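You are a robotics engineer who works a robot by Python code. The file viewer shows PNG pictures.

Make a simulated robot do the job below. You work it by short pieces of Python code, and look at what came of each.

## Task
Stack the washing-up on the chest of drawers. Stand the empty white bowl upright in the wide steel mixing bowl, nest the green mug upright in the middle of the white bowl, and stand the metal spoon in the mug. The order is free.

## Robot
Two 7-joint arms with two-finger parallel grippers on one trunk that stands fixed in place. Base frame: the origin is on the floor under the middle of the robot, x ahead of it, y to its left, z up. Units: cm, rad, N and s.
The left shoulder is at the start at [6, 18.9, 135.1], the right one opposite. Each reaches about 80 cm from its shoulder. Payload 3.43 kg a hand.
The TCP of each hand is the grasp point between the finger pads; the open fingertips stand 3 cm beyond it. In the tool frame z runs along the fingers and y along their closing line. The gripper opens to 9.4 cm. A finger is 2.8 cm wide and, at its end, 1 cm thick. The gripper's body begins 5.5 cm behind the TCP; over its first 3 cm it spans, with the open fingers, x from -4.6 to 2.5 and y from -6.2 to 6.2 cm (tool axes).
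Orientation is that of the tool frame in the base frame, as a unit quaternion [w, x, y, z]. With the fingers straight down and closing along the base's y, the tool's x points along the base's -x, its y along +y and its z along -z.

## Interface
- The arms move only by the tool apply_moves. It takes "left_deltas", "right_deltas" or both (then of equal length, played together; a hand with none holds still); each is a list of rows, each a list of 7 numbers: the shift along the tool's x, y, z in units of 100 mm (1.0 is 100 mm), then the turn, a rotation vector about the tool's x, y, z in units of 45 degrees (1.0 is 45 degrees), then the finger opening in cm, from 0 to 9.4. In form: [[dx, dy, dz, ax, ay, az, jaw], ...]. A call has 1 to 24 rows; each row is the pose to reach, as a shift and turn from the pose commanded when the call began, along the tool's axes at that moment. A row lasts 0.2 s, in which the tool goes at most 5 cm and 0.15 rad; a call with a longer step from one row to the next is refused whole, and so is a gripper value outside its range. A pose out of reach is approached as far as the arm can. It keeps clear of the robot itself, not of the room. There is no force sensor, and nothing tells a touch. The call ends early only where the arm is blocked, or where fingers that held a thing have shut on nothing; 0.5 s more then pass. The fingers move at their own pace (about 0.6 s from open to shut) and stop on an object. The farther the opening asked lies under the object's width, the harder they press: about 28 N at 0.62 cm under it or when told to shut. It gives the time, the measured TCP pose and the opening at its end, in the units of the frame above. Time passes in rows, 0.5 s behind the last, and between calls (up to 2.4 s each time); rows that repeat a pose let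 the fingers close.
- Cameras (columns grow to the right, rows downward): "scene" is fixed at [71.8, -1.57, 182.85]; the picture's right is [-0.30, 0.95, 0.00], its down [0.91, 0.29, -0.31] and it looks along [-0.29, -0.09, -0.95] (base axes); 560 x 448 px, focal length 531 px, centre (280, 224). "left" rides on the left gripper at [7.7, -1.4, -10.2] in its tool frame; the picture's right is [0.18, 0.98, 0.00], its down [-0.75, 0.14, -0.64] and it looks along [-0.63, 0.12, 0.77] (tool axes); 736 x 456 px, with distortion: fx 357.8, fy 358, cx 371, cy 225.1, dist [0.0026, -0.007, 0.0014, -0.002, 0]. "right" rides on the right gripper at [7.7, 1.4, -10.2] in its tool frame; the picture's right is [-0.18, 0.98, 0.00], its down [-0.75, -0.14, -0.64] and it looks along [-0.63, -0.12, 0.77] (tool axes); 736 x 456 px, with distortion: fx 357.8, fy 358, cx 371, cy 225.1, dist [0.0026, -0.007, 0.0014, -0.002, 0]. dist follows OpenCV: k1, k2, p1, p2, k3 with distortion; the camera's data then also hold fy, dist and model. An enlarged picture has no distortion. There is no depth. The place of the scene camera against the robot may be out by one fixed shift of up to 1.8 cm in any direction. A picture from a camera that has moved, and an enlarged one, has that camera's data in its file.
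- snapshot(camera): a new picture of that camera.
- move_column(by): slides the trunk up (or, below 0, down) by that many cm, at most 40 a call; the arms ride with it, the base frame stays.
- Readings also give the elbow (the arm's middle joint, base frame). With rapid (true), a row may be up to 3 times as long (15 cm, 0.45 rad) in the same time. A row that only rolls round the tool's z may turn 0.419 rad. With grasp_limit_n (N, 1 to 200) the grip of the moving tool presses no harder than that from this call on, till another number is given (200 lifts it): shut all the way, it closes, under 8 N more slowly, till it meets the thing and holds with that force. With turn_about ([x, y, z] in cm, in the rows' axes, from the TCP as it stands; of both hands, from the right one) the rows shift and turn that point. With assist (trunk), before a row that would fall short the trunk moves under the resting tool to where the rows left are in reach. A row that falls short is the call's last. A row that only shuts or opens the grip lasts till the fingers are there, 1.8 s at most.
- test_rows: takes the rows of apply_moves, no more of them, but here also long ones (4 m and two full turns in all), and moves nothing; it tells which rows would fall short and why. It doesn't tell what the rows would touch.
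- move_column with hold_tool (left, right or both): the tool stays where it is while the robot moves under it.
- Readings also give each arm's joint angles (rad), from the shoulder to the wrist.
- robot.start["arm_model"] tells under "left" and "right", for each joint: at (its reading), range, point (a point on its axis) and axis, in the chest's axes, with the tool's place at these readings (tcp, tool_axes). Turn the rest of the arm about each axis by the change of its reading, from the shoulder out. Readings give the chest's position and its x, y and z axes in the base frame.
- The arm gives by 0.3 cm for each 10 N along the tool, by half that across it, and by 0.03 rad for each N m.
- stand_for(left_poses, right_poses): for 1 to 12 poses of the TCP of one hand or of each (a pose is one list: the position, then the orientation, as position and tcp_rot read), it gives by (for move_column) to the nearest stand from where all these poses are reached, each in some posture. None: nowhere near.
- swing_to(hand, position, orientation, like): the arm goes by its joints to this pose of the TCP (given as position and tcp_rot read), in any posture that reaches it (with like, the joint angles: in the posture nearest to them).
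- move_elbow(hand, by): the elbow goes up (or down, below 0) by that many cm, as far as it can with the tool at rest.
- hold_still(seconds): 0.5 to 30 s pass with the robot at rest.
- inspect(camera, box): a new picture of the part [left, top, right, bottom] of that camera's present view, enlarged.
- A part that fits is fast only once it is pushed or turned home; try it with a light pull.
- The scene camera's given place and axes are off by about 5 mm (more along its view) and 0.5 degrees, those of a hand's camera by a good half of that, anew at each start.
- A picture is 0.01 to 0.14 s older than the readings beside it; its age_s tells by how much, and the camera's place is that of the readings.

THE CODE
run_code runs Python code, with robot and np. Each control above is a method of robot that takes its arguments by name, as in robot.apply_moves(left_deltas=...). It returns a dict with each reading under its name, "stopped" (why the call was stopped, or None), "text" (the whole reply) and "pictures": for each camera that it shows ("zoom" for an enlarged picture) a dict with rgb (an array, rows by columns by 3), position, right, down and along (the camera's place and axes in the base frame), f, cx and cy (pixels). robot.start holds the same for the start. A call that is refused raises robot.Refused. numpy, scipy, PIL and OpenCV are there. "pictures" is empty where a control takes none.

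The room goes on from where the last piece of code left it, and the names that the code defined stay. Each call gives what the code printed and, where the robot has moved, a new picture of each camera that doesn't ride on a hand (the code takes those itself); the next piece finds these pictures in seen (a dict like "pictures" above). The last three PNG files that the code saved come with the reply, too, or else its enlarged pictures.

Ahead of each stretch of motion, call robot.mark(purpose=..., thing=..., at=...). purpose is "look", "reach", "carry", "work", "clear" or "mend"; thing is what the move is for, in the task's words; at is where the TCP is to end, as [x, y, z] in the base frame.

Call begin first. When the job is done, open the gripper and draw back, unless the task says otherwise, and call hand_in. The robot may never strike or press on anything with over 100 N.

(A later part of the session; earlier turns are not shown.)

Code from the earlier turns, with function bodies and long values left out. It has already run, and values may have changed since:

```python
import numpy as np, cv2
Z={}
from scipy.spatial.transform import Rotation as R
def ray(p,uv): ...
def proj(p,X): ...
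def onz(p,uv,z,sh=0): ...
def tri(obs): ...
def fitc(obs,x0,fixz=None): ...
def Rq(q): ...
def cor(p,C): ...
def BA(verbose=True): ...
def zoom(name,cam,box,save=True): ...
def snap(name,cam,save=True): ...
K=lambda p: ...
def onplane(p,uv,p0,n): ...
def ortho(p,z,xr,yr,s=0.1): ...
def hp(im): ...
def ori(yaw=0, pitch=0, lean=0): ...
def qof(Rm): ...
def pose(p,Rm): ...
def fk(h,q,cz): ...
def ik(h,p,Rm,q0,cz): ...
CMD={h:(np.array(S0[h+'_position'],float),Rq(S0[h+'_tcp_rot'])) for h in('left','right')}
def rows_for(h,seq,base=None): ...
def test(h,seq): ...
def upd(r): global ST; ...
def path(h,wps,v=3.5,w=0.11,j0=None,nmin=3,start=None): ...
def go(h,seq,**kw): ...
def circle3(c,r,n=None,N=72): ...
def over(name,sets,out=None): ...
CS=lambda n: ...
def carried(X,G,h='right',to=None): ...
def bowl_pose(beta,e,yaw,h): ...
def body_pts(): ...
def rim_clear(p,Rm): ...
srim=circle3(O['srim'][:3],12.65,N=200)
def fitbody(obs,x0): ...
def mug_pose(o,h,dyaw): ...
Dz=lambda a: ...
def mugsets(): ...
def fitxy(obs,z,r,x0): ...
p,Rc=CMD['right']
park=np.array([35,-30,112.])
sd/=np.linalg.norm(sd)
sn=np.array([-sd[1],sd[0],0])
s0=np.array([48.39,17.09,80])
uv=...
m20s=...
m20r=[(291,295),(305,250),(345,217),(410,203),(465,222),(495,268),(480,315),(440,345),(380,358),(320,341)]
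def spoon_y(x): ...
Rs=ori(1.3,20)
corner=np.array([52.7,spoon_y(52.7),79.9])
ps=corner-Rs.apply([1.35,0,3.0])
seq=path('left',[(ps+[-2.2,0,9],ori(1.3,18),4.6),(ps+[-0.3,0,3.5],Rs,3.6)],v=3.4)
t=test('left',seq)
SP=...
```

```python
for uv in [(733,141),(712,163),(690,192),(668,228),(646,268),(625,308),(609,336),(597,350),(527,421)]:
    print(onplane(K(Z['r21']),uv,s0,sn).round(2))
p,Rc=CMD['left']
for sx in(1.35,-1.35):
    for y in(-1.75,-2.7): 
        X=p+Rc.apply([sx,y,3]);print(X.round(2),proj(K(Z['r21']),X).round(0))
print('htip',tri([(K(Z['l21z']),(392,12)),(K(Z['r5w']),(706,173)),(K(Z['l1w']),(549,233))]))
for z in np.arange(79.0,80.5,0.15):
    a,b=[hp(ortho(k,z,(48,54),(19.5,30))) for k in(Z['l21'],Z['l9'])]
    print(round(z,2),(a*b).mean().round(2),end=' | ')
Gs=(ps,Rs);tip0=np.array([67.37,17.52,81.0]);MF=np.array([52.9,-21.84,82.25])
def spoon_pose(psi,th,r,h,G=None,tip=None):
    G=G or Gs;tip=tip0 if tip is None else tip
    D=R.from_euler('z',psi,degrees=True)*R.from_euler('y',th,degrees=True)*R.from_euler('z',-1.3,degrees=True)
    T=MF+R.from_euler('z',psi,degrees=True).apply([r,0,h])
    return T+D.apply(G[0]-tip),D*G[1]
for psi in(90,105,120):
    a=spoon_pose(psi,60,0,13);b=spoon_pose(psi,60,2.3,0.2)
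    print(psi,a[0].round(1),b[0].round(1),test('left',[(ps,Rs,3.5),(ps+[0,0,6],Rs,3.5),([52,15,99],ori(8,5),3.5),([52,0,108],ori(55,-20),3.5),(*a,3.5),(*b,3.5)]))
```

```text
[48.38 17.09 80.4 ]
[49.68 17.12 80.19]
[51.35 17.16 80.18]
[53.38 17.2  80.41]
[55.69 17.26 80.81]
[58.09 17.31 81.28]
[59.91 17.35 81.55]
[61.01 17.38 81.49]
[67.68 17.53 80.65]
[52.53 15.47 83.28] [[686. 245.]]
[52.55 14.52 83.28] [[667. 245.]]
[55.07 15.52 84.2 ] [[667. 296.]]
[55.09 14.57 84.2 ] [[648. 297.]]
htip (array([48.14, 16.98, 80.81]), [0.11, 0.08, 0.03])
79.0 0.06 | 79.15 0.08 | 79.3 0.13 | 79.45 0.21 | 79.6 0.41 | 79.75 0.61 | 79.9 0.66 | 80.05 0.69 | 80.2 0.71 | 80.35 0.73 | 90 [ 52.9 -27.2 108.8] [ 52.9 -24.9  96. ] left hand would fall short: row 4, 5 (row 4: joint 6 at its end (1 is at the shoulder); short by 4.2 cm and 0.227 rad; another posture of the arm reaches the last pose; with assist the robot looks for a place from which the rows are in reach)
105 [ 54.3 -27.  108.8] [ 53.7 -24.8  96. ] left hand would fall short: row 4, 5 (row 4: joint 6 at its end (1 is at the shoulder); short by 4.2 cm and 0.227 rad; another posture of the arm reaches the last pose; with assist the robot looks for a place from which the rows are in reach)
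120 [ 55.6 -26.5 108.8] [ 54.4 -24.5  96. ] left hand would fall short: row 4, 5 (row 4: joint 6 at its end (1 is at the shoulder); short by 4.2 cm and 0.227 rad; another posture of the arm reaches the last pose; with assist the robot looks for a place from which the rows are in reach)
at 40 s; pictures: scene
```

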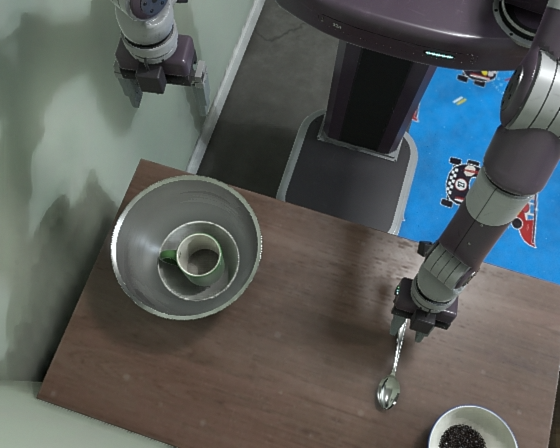

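```python
Rs=ori(1.3,15)
corner=np.array([52.8,spoon_y(52.8),80.0]);ps=corner-Rs.apply([1.35,0,3.0]);print(ps);Gs=(ps,Rs)
for psi in(105,120):
  for m1,m2 in[(([51,14,97],ori(15,8)),([50,-4,107],ori(70,-10))),(([50,14,97],ori(20,5)),([49,-6,107],ori(80,-18)))]:
    a=spoon_pose(psi,60,0,12.5);b=spoon_pose(psi,60,2.3,0.2)
    print(psi,a[0].round(1),b[0].round(1),test('left',[(ps,Rs,3.5),(ps+[0,0,6],Rs,3.5),(*m1,3.5),(*m2,3.5),(*a,3.5),(*b,3.5)]))
    q=np.array([-0.044,0.85,1.0,0.93,0,0.1,0.06])
    for pz,Rz in(m1,m2,a,b):
        q,e=ik('left',np.array(pz),Rz,q,125.1);print('  ',q.round(2),round(e,2))
```

```text
[53.32740695 17.20207554 83.24718319]
105 [ 54.2 -26.7 108. ] [ 53.6 -24.5  95.7] every row is in reach
   [-0.13  0.53  0.92  1.08 -0.11  0.49  0.49] 0.0
   [-0.41  0.65  0.54  1.03  0.22  0.93  1.5 ] 0.0
   [-0.62  0.98  0.44  0.67  0.92  0.6   1.79] 0.0
   [-0.59  1.19  0.59  0.47  1.13  0.54  1.52] 0.0
105 [ 54.2 -26.7 108. ] [ 53.6 -24.5  95.7] every row is in reach
   [-0.13  0.54  0.9   1.09 -0.08  0.54  0.54] 0.0
   [-0.4   0.57  0.66  1.02  0.41  0.87  1.53] 0.0
   [-0.62  0.97  0.47  0.63  0.91  0.61  1.8 ] 0.0
   [-0.59  1.19  0.61  0.44  1.11  0.55  1.54] 0.0
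120 [ 55.4 -26.2 108. ] [ 54.3 -24.2  95.7] every row is in reach
   [-0.13  0.53  0.92  1.08 -0.11  0.49  0.49] 0.0
   [-0.41  0.65  0.54  1.03  0.22  0.93  1.5 ] 0.0
   [-0.66  0.91  0.48  0.75  0.85  0.37  2.04] 0.0
   [-0.64  1.08  0.8   0.38  1.11  0.32  1.75] 0.0
120 [ 55.4 -26.2 108. ] [ 54.3 -24.2  95.7] every row is in reach
   [-0.13  0.54  0.9   1.09 -0.08  0.54  0.54] 0.0
   [-0.4   0.57  0.66  1.02  0.41  0.87  1.53] 0.0
   [-0.66  0.9   0.5   0.73  0.84  0.37  2.06] 0.0
   [-0.64  1.08  0.81  0.36  1.1   0.32  1.77] 0.0
at 40 s; pictures: scene
```

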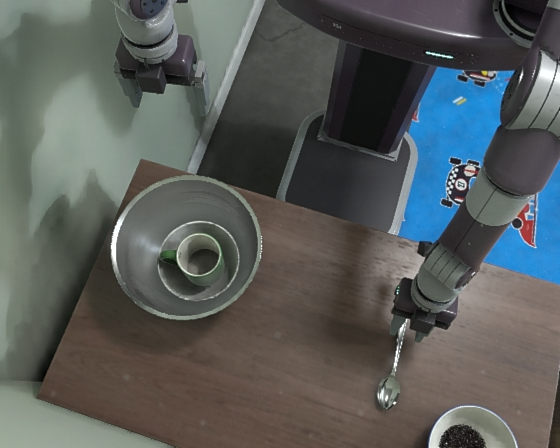

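```python
seq=path('left',[(ps,Rs,3.0)],v=1.5)
print(len(seq),test('left',seq))
robot.mark(purpose='reach',thing='metal spoon',at=ps.tolist())
go('left',seq)
p,Rc=CMD['left']
FC=np.array([p+Rc.apply([sx,y,3]) for sx in(1.35,-1.35) for y in(-1.5,1.5)]);print(FC.round(2))
zoom('l22z','left',[230,20,510,290]);zoom('r22','right',[660,100,736,190],False);over('r22',[FC]);zoom('s22','scene',[360,290,450,420]);
```

```text
5 every row is in reach
time: 41.3
left_position: [53.14, 17.29, 83.44]
left_tcp_rot: [0.13, -0.012, 0.991, 0.003]
left_finger_gap: 2.92
left_joint angles: [-0.04, 1.162, 0.419, 1.257, -0.401, 0.045, 0.461]
left_elbow: [36.45, 17.63, 127.98]
right_position: [35.11, -30.16, 111.94]
right_tcp_rot: [0.037, -0.085, 0.996, 0.007]
right_finger_gap: 9.37
right_joint angles: [0.4, 0.005, 0.572, 1.96, 0.087, 0.546, -0.644]
right_elbow: [16.56, -23.58, 153.09]
left joints allow a turn about the tool's z of: [5.76, -2.793]
trunk travel left (down, up): [-82.3, 16.7]
chest position: [0.16, -0.21, 125.54]
chest axes: [[1.0, 0.0, -0.0017], [0.0, 1.0, 0.0004], [0.0017, -0.0004, 1.0]]
[[52.65 15.79 80.19]
 [52.57 18.79 80.2 ]
 [55.25 15.85 80.89]
 [55.18 18.85 80.89]]
at 41 s; pictures: scene, l22z.png, r22.png, s22.png
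```

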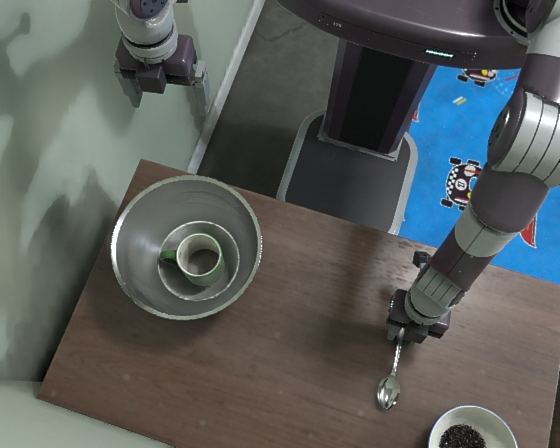

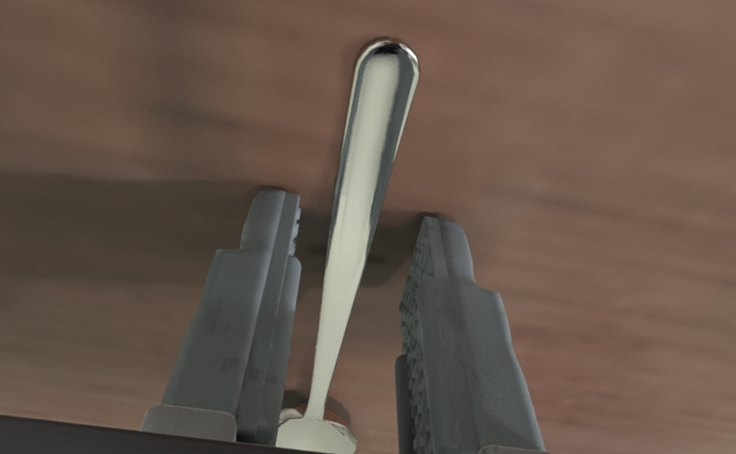

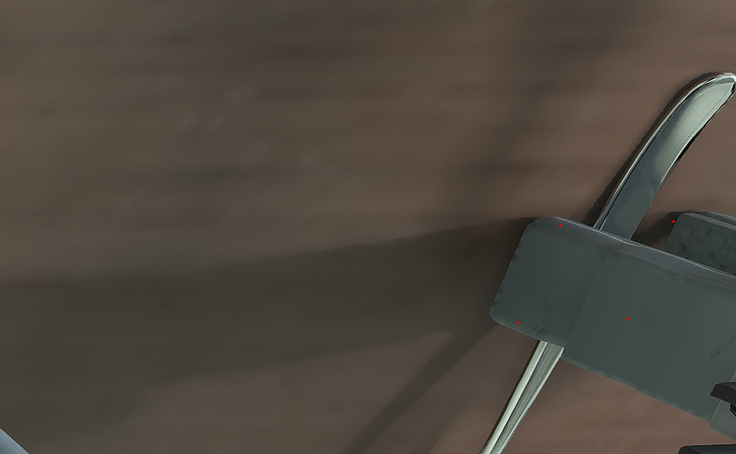

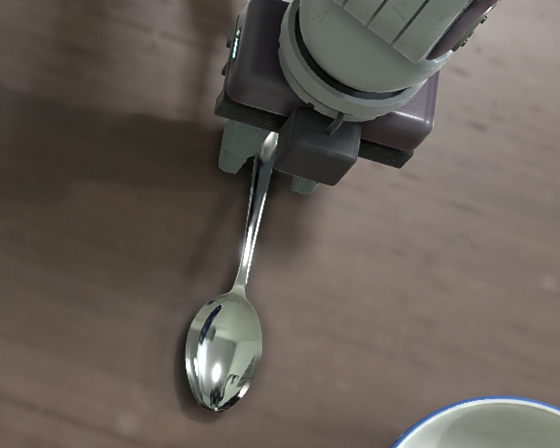

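```python
upd(robot.apply_moves(left_deltas=[[0,0,0,0,0,0,0]]*2))
G23=CMD['left']
zoom('l23z','left',[230,20,510,290]);zoom('r23','right',[660,100,736,190]);zoom('s23','scene',[360,290,450,420]);
```

```text
time: 42.1
left_position: [53.18, 17.29, 83.42]
left_tcp_rot: [0.13, -0.012, 0.991, 0.003]
left_finger_gap: 1.02
left_joint angles: [-0.04, 1.168, 0.41, 1.26, -0.396, 0.044, 0.456]
left_elbow: [36.26, 17.84, 127.92]
right_position: [35.11, -30.16, 111.94]
right_tcp_rot: [0.037, -0.085, 0.996, 0.007]
right_finger_gap: 9.37
right_joint angles: [0.4, 0.005, 0.572, 1.96, 0.087, 0.546, -0.644]
right_elbow: [16.56, -23.58, 153.09]
left joints allow a turn about the tool's z of: [5.76, -2.793]
trunk travel left (down, up): [-82.3, 16.7]
chest position: [0.16, -0.22, 125.54]
chest axes: [[1.0, 0.0, -0.0016], [0.0, 1.0, 0.0004], [0.0016, -0.0004, 1.0]]
at 42 s; pictures: scene, l23z.png, r23.png, s23.png
```

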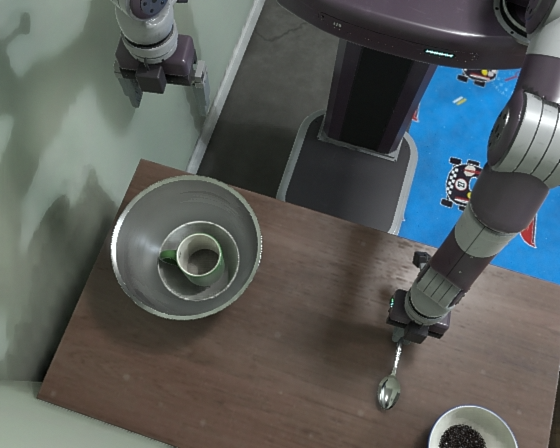

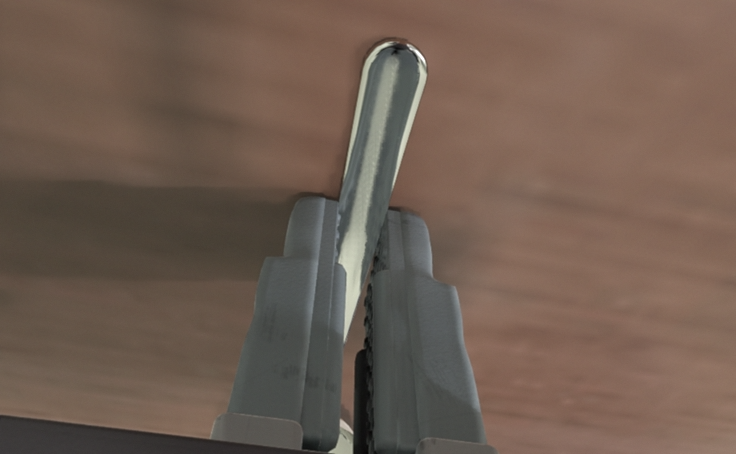

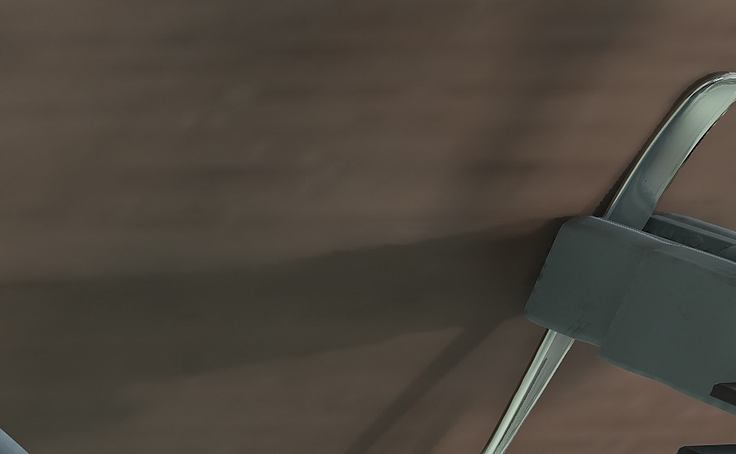

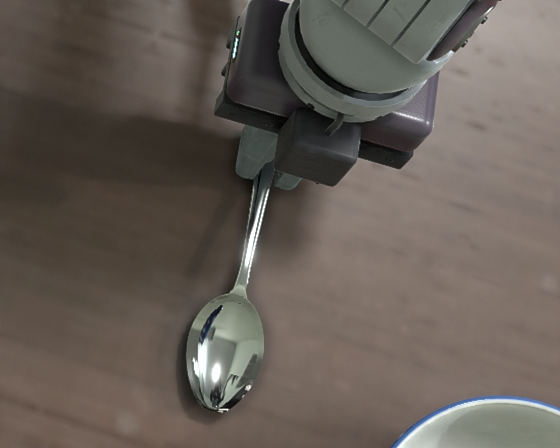

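```python
p,Rc=CMD['left']
robot.mark(purpose='carry',thing='metal spoon',at=[53.8,-24.4,95.7])
seq=[(p+[0,0,z],ori(1.3,a),0) for z,a in((0.4,15),(1.3,15),(2.6,14),(3.6,12.5),(4.0,12))]
print(test('left',seq))
go('left',seq)
SP=np.array([[48.39,17.2,80.45],[50.8,17.25,80.2],[53.1,17.29,80.4],[55.4,17.33,80.85],[57.2,17.36,81.2],[60.91,17.43,81.45],[67.37,17.56,81.0]])
sp=[carried(SP,G23,'left')]
zoom('l24z','left',[230,20,510,290],False);over('l24z',sp);zoom('r24','right',[600,80,736,260],False);over('r24',sp);zoom('s24','scene',[360,290,450,440],False);over('s24',sp)
```

```text
every row is in reach
time: 43.4
left_position: [53.01, 17.32, 87.44]
left_tcp_rot: [0.104, -0.011, 0.995, -0.003]
left_finger_gap: 1.02
left_joint angles: [-0.035, 1.178, 0.14, 1.504, -0.051, 0.108, 0.108]
left_elbow: [37.0, 17.9, 132.3]
right_position: [35.11, -30.14, 111.95]
right_tcp_rot: [0.037, -0.085, 0.996, 0.007]
right_finger_gap: 9.37
right_joint angles: [0.4, 0.005, 0.572, 1.96, 0.087, 0.546, -0.644]
right_elbow: [16.56, -23.58, 153.09]
left joints allow a turn about the tool's z of: [3.142, -2.967]
trunk travel left (down, up): [-82.3, 16.7]
chest position: [0.17, -0.2, 125.54]
chest axes: [[1.0, 0.0, -0.0017], [0.0, 1.0, 0.0003], [0.0017, -0.0003, 1.0]]
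at 43 s; pictures: scene, l24z.png, r24.png, s24.png
```

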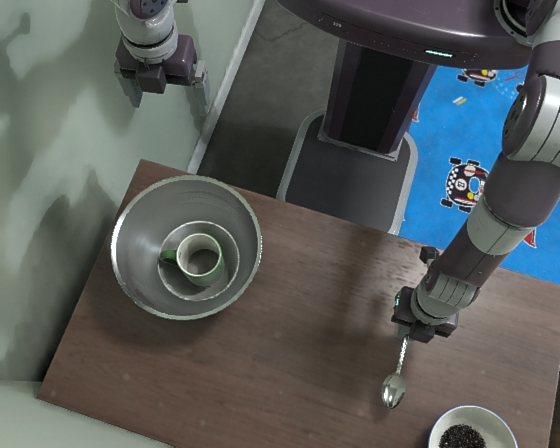

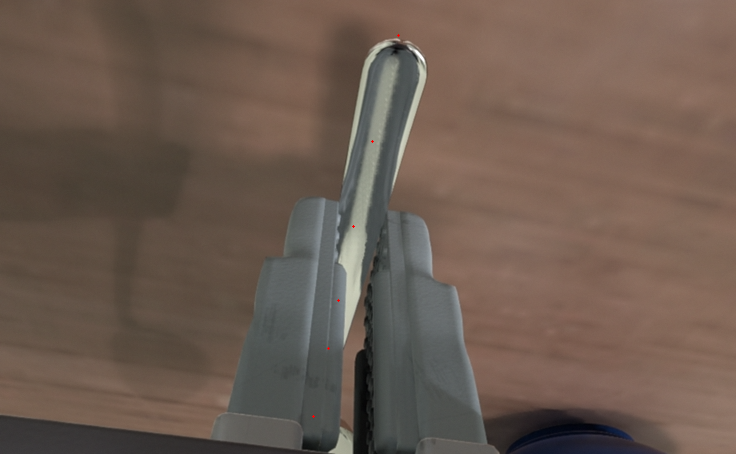

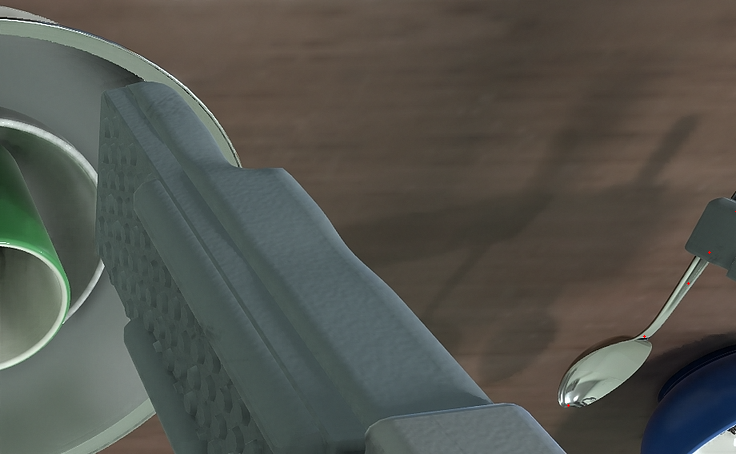

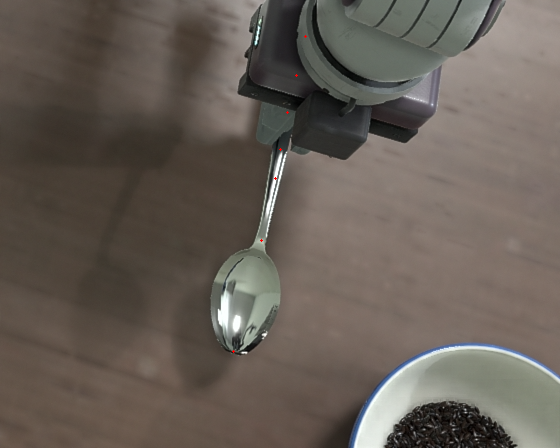

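```python
tip0=np.array([67.45,17.56,80.9]);Gs=G23
PSI=112
a=spoon_pose(PSI,60,0,11.8);b=spoon_pose(PSI,60,2.3,0.2)
wps=[([51.5,14.5,96],ori(16,5),0),([50,0,105.5],ori(62,-11),0),([52.3,-17.5,109],ori(98,-34),0),(*a,0)]
seq=path('left',wps,v=3.3,w=0.115,j0=0)
SPd=np.vstack([SP,[[64,15.5,80.8],[64,19.5,80.8],[64,17.5,79.7]]])
cl=[round(float(np.linalg.norm(carried(SPd,G23,to=s[:2])[:,None]-srim[None],axis=2).min()),1) for s in seq]
t=test('left',seq);print(len(seq),t,cl)
print(np.array([carried(tip0,G23,to=s[:2]) for s in seq]).round(1))
assert min(cl)>3 and t.startswith('every')
robot.mark(purpose='carry',thing='metal spoon',at=b[0].tolist())
go('left',seq);print(a[0],(a[1].inv()*CMD['left'][1]).as_rotvec())
def views(k):
    sp=[carried(SP,G23,'left'),circle3([52.85,-21.8,91.0],4.0,N=36)]
    zoom(f'r{k}','right',[300,120,540,300],False);over(f'r{k}',sp);zoom(f's{k}','scene',[125,195,265,315],False);over(f's{k}',sp);snap(f'l{k}','left',False);over(f'l{k}',sp)
views(25)
```

```text
22 every row is in reach [29.2, 28.1, 26.5, 24.8, 23.1, 21.4, 19.7, 18.1, 16.7, 15.6, 14.7, 14.0, 13.5, 13.1, 10.8, 8.5, 6.8, 4.9, 4.5, 7.0, 9.2, 10.2]
[[ 66.9  17.6  85. ]
 [ 66.4  17.9  86.7]
 [ 65.5  18.1  89.2]
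 [ 64.5  18.2  91.2]
 [ 63.5  17.9  92.5]
 [ 62.5  17.4  93.6]
 [ 61.3  16.6  94.6]
 [ 60.1  15.6  95.3]
 [ 58.8  14.3  96. ]
 [ 57.4  12.8  96.5]
 [ 56.1  11.1  96.9]
 [ 54.8   9.   97.2]
 [ 53.7   6.5  97.3]
 [ 52.9   3.7  97.4]
 [ 52.3   0.7  97.4]
 [ 51.8  -2.6  97.2]
 [ 51.5  -6.   97. ]
 [ 51.4  -9.8  96.6]
 [ 51.5 -13.7  96. ]
 [ 52.1 -17.8  95.1]
 [ 52.6 -20.5  94.4]
 [ 52.9 -21.8  94. ]]
time: 48.9
left_position: [54.95, -26.71, 107.35]
left_tcp_rot: [0.214, 0.765, -0.518, 0.318]
left_finger_gap: 1.02
left_joint angles: [-0.634, 1.14, -0.007, 1.094, 1.094, 0.433, 1.674]
left_elbow: [30.63, 0.88, 135.47]
right_position: [35.12, -30.22, 111.92]
right_tcp_rot: [0.037, -0.085, 0.996, 0.007]
right_finger_gap: 9.37
right_joint angles: [0.398, 0.005, 0.572, 1.96, 0.087, 0.546, -0.642]
right_elbow: [16.56, -23.58, 153.09]
left joints allow a turn about the tool's z of: [5.061, -1.222]
trunk travel left (down, up): [-82.3, 16.7]
chest position: [0.15, -0.14, 125.45]
chest axes: [[1.0, 0.0, -0.0017], [0.0, 1.0, 0.0014], [0.0017, -0.0014, 1.0]]
[ 54.70584304 -26.45328307 107.67030654] [0.00270758 0.00024287 0.00448259]
at 49 s; pictures: scene, r25.png, s25.png, l25.png
```

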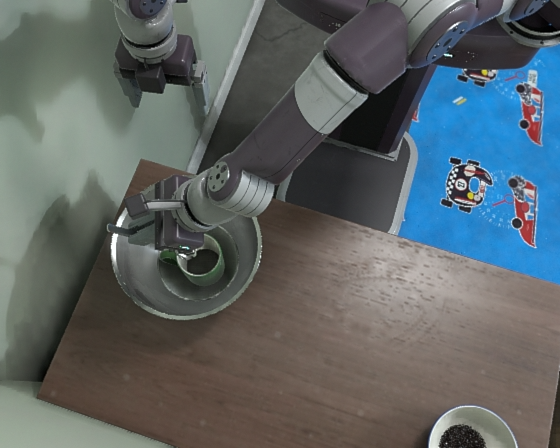

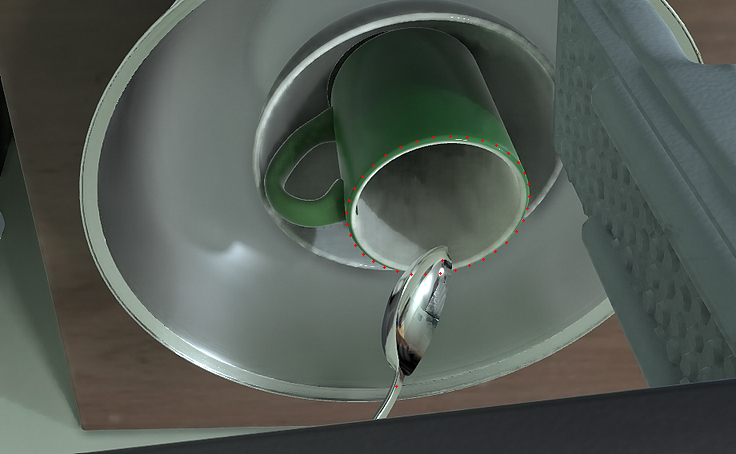

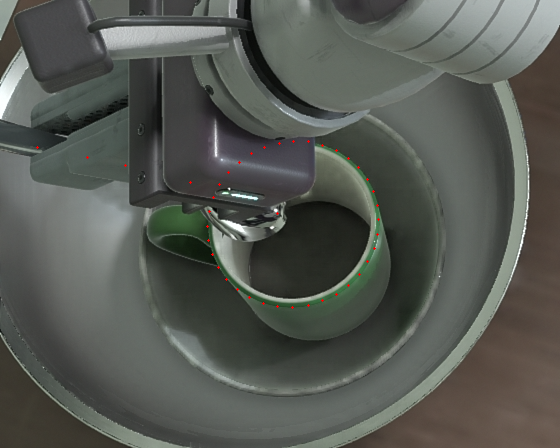

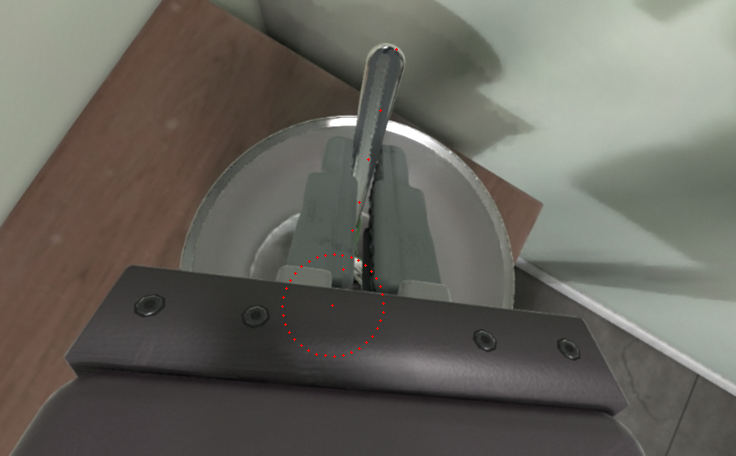

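```python
zoom('r26','right',[395,185,485,290]);zoom('s26','scene',[160,225,235,290]);
def spoon_now(da,db=0):
    p,Rc=CMD['left'];X=G23[1].inv().apply(SP-G23[0]);pv=np.array([1.2,0,2.75])
    return Rc.apply(R.from_euler('zy',[da,db],degrees=True).apply(X-pv)+pv)+p
for da in(-6,-5,-4,-3,0):
    X=spoon_now(da);print(da,X[-1].round(2),proj(K(Z['l25']),X[0]).round(0),proj(K(Z['r26']),X[-2:]).round(0).tolist(),proj(K(Z['s26']),X[-1]).round(0))
```

```text
-6 [ 51.83 -22.63  93.89] [[382.  47.]] [[319.0, 360.0], [393.0, 125.0]] [[253. 127.]]
-5 [ 52.05 -22.52  93.88] [[384.  47.]] [[321.0, 363.0], [396.0, 131.0]] [[254. 137.]]
-4 [ 52.28 -22.42  93.87] [[387.  48.]] [[323.0, 366.0], [399.0, 138.0]] [[255. 147.]]
-3 [ 52.51 -22.32  93.86] [[389.  48.]] [[325.0, 370.0], [402.0, 144.0]] [[256. 156.]]
0 [ 53.2  -22.03  93.85] [[396.  49.]] [[330.0, 381.0], [409.0, 165.0]] [[257. 186.]]
at 49 s; pictures: r26.png, s26.png
```

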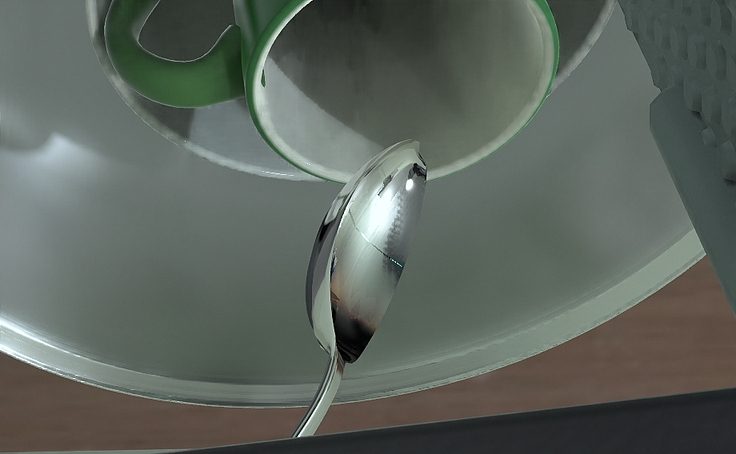

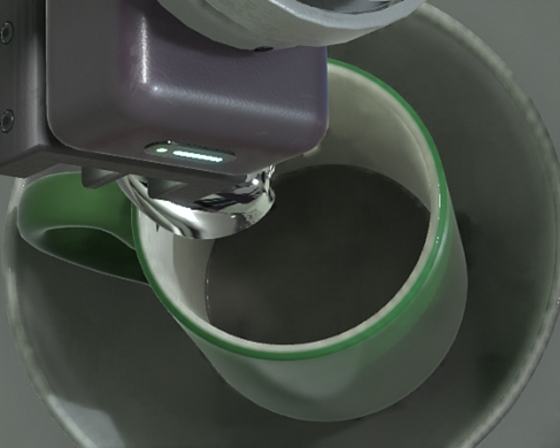

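```python
T,e=tri([(K(Z['r26']),(417,145)),(K(Z['s26']),(275,168))]);print(T,e)
assert np.linalg.norm(T-[52.6,-21.8,93.75])<0.6
T[2]=(T[2]+93.87)/2
p,Rc=CMD['left']
dh=np.array([np.cos(np.radians(115)),np.sin(np.radians(115)),0])
Tt=np.array([52.9,-21.84,82.5])+2.2*dh
seq=path('left',[(p+(np.array([52.88,-21.82,88.5])+1.0*dh-T),Rc,0),(p+(Tt-T)+[0,0,1.5]-0.15*dh,Rc,0),(p+(Tt-T),Rc,0)],v=1.7,j0=0)
t=test('left',seq);print(len(seq),t);assert t.startswith('every')
robot.mark(purpose='carry',thing='metal spoon',at=(p+Tt-T).tolist())
go('left',seq);print(p+Tt-T,(Rc.inv()*CMD['left'][1]).as_rotvec())
zoom('r27','right',[340,120,520,290]);zoom('s27','scene',[125,195,265,315]);snap('l27','left');
```

```text
[ 52.63 -21.85  93.72] [0.06, 0.06]
9 every row is in reach
time: 51.5
left_position: [54.4, -24.42, 96.07]
left_tcp_rot: [0.214, 0.765, -0.519, 0.317]
left_finger_gap: 1.02
left_joint angles: [-0.607, 1.276, 0.182, 0.944, 1.475, 0.4, 1.239]
left_elbow: [31.74, 0.84, 128.3]
right_position: [35.11, -30.23, 111.92]
right_tcp_rot: [0.037, -0.085, 0.996, 0.007]
right_finger_gap: 9.37
right_joint angles: [0.398, 0.005, 0.572, 1.96, 0.087, 0.546, -0.642]
right_elbow: [16.56, -23.58, 153.09]
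left joints allow a turn about the tool's z of: [4.887, -1.745]
trunk travel left (down, up): [-82.7, 16.3]
chest position: [0.15, -0.14, 125.45]
chest axes: [[1.0, 0.0, -0.0017], [0.0, 1.0, 0.0014], [0.0017, -0.0014, 1.0]]
[ 54.29023982 -24.70612287  96.055     ] [-0.00167088 -0.00195669  0.00110126]
at 52 s; pictures: scene, r27.png, s27.png, l27.png
```

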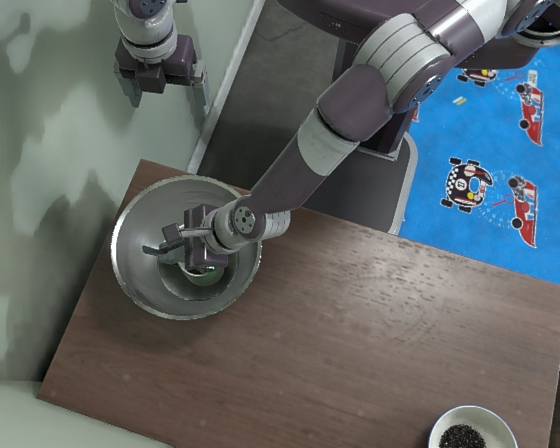

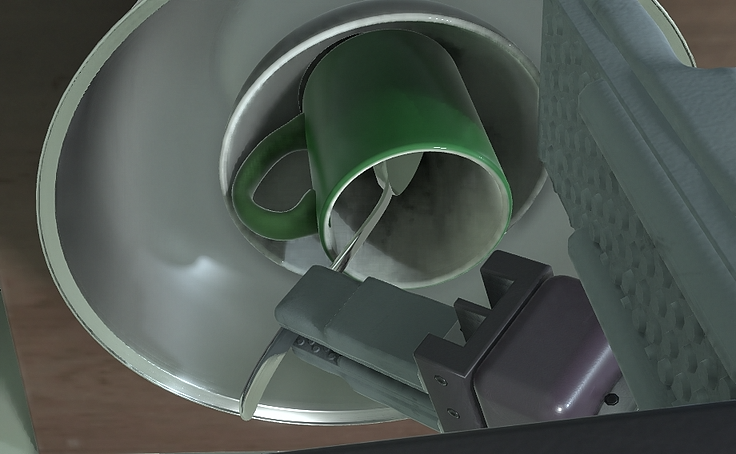

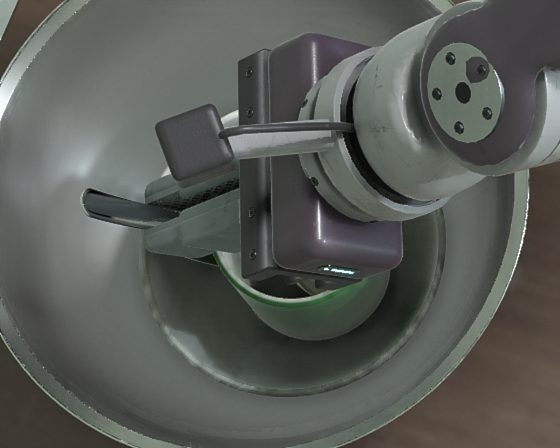

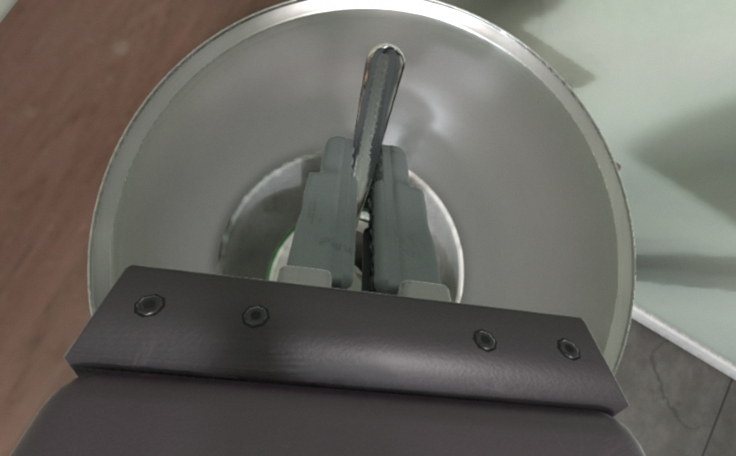

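```python
p,Rc=CMD['left'];zc=Rc.apply([0,0,1]);end=np.array([48,-5,110.])
seq=[(p,Rc,3.2),(p,Rc,3.2)]+path('left',[(p-5*zc,Rc,3.6),(end,ori(100,-32),6.0)],v=3.3,j0=3.2)
t=test('left',seq);print(len(seq),t);assert t.startswith('every')
robot.mark(purpose='clear',thing='metal spoon',at=end.tolist())
go('left',seq)
zoom('r28','right',[290,70,560,300]);zoom('s28','scene',[145,210,255,310]);zoom('s28b','scene',[95,160,280,335],False);over('s28b',[CS('srim')])
```

```text
12 every row is in reach
time: 55.0
left_position: [47.87, -5.37, 110.39]
left_tcp_rot: [0.176, 0.737, -0.618, 0.211]
left_finger_gap: 5.98
left_joint angles: [-0.328, 0.555, 0.281, 1.646, 0.97, 0.593, 1.267]
left_elbow: [27.31, 11.72, 146.96]
right_position: [35.14, -30.19, 111.92]
right_tcp_rot: [0.037, -0.085, 0.996, 0.007]
right_finger_gap: 9.37
right_joint angles: [0.4, 0.007, 0.572, 1.958, 0.087, 0.546, -0.642]
right_elbow: [16.94, -23.43, 152.72]
left joints allow a turn about the tool's z of: [4.538, -1.745]
trunk travel left (down, up): [-82.7, 16.3]
chest position: [0.09, -0.11, 125.44]
chest axes: [[1.0, 0.0, -0.0016], [0.0, 1.0, 0.0007], [0.0016, -0.0007, 1.0]]
at 55 s; pictures: scene, r28.png, s28.png, s28b.png
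```

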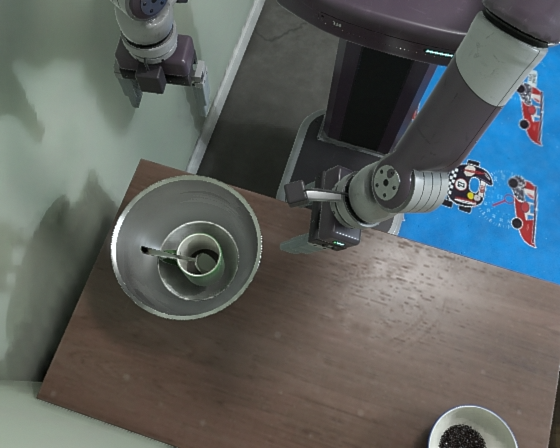

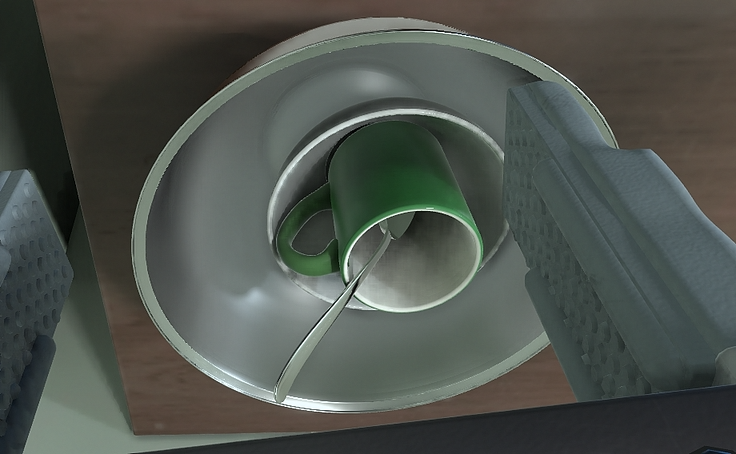

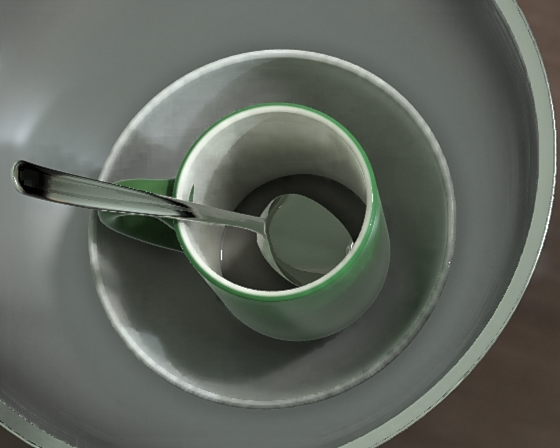

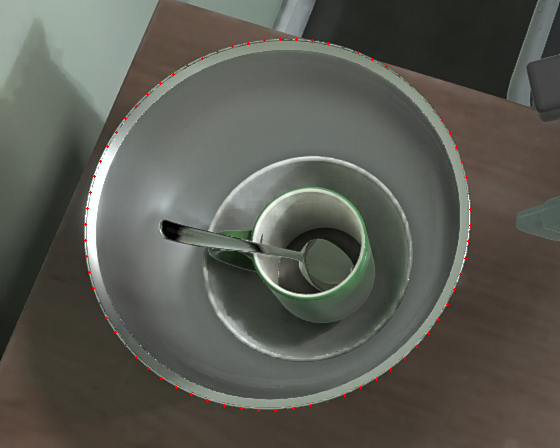

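Request:
hand_in()

```text
Handed in.
```

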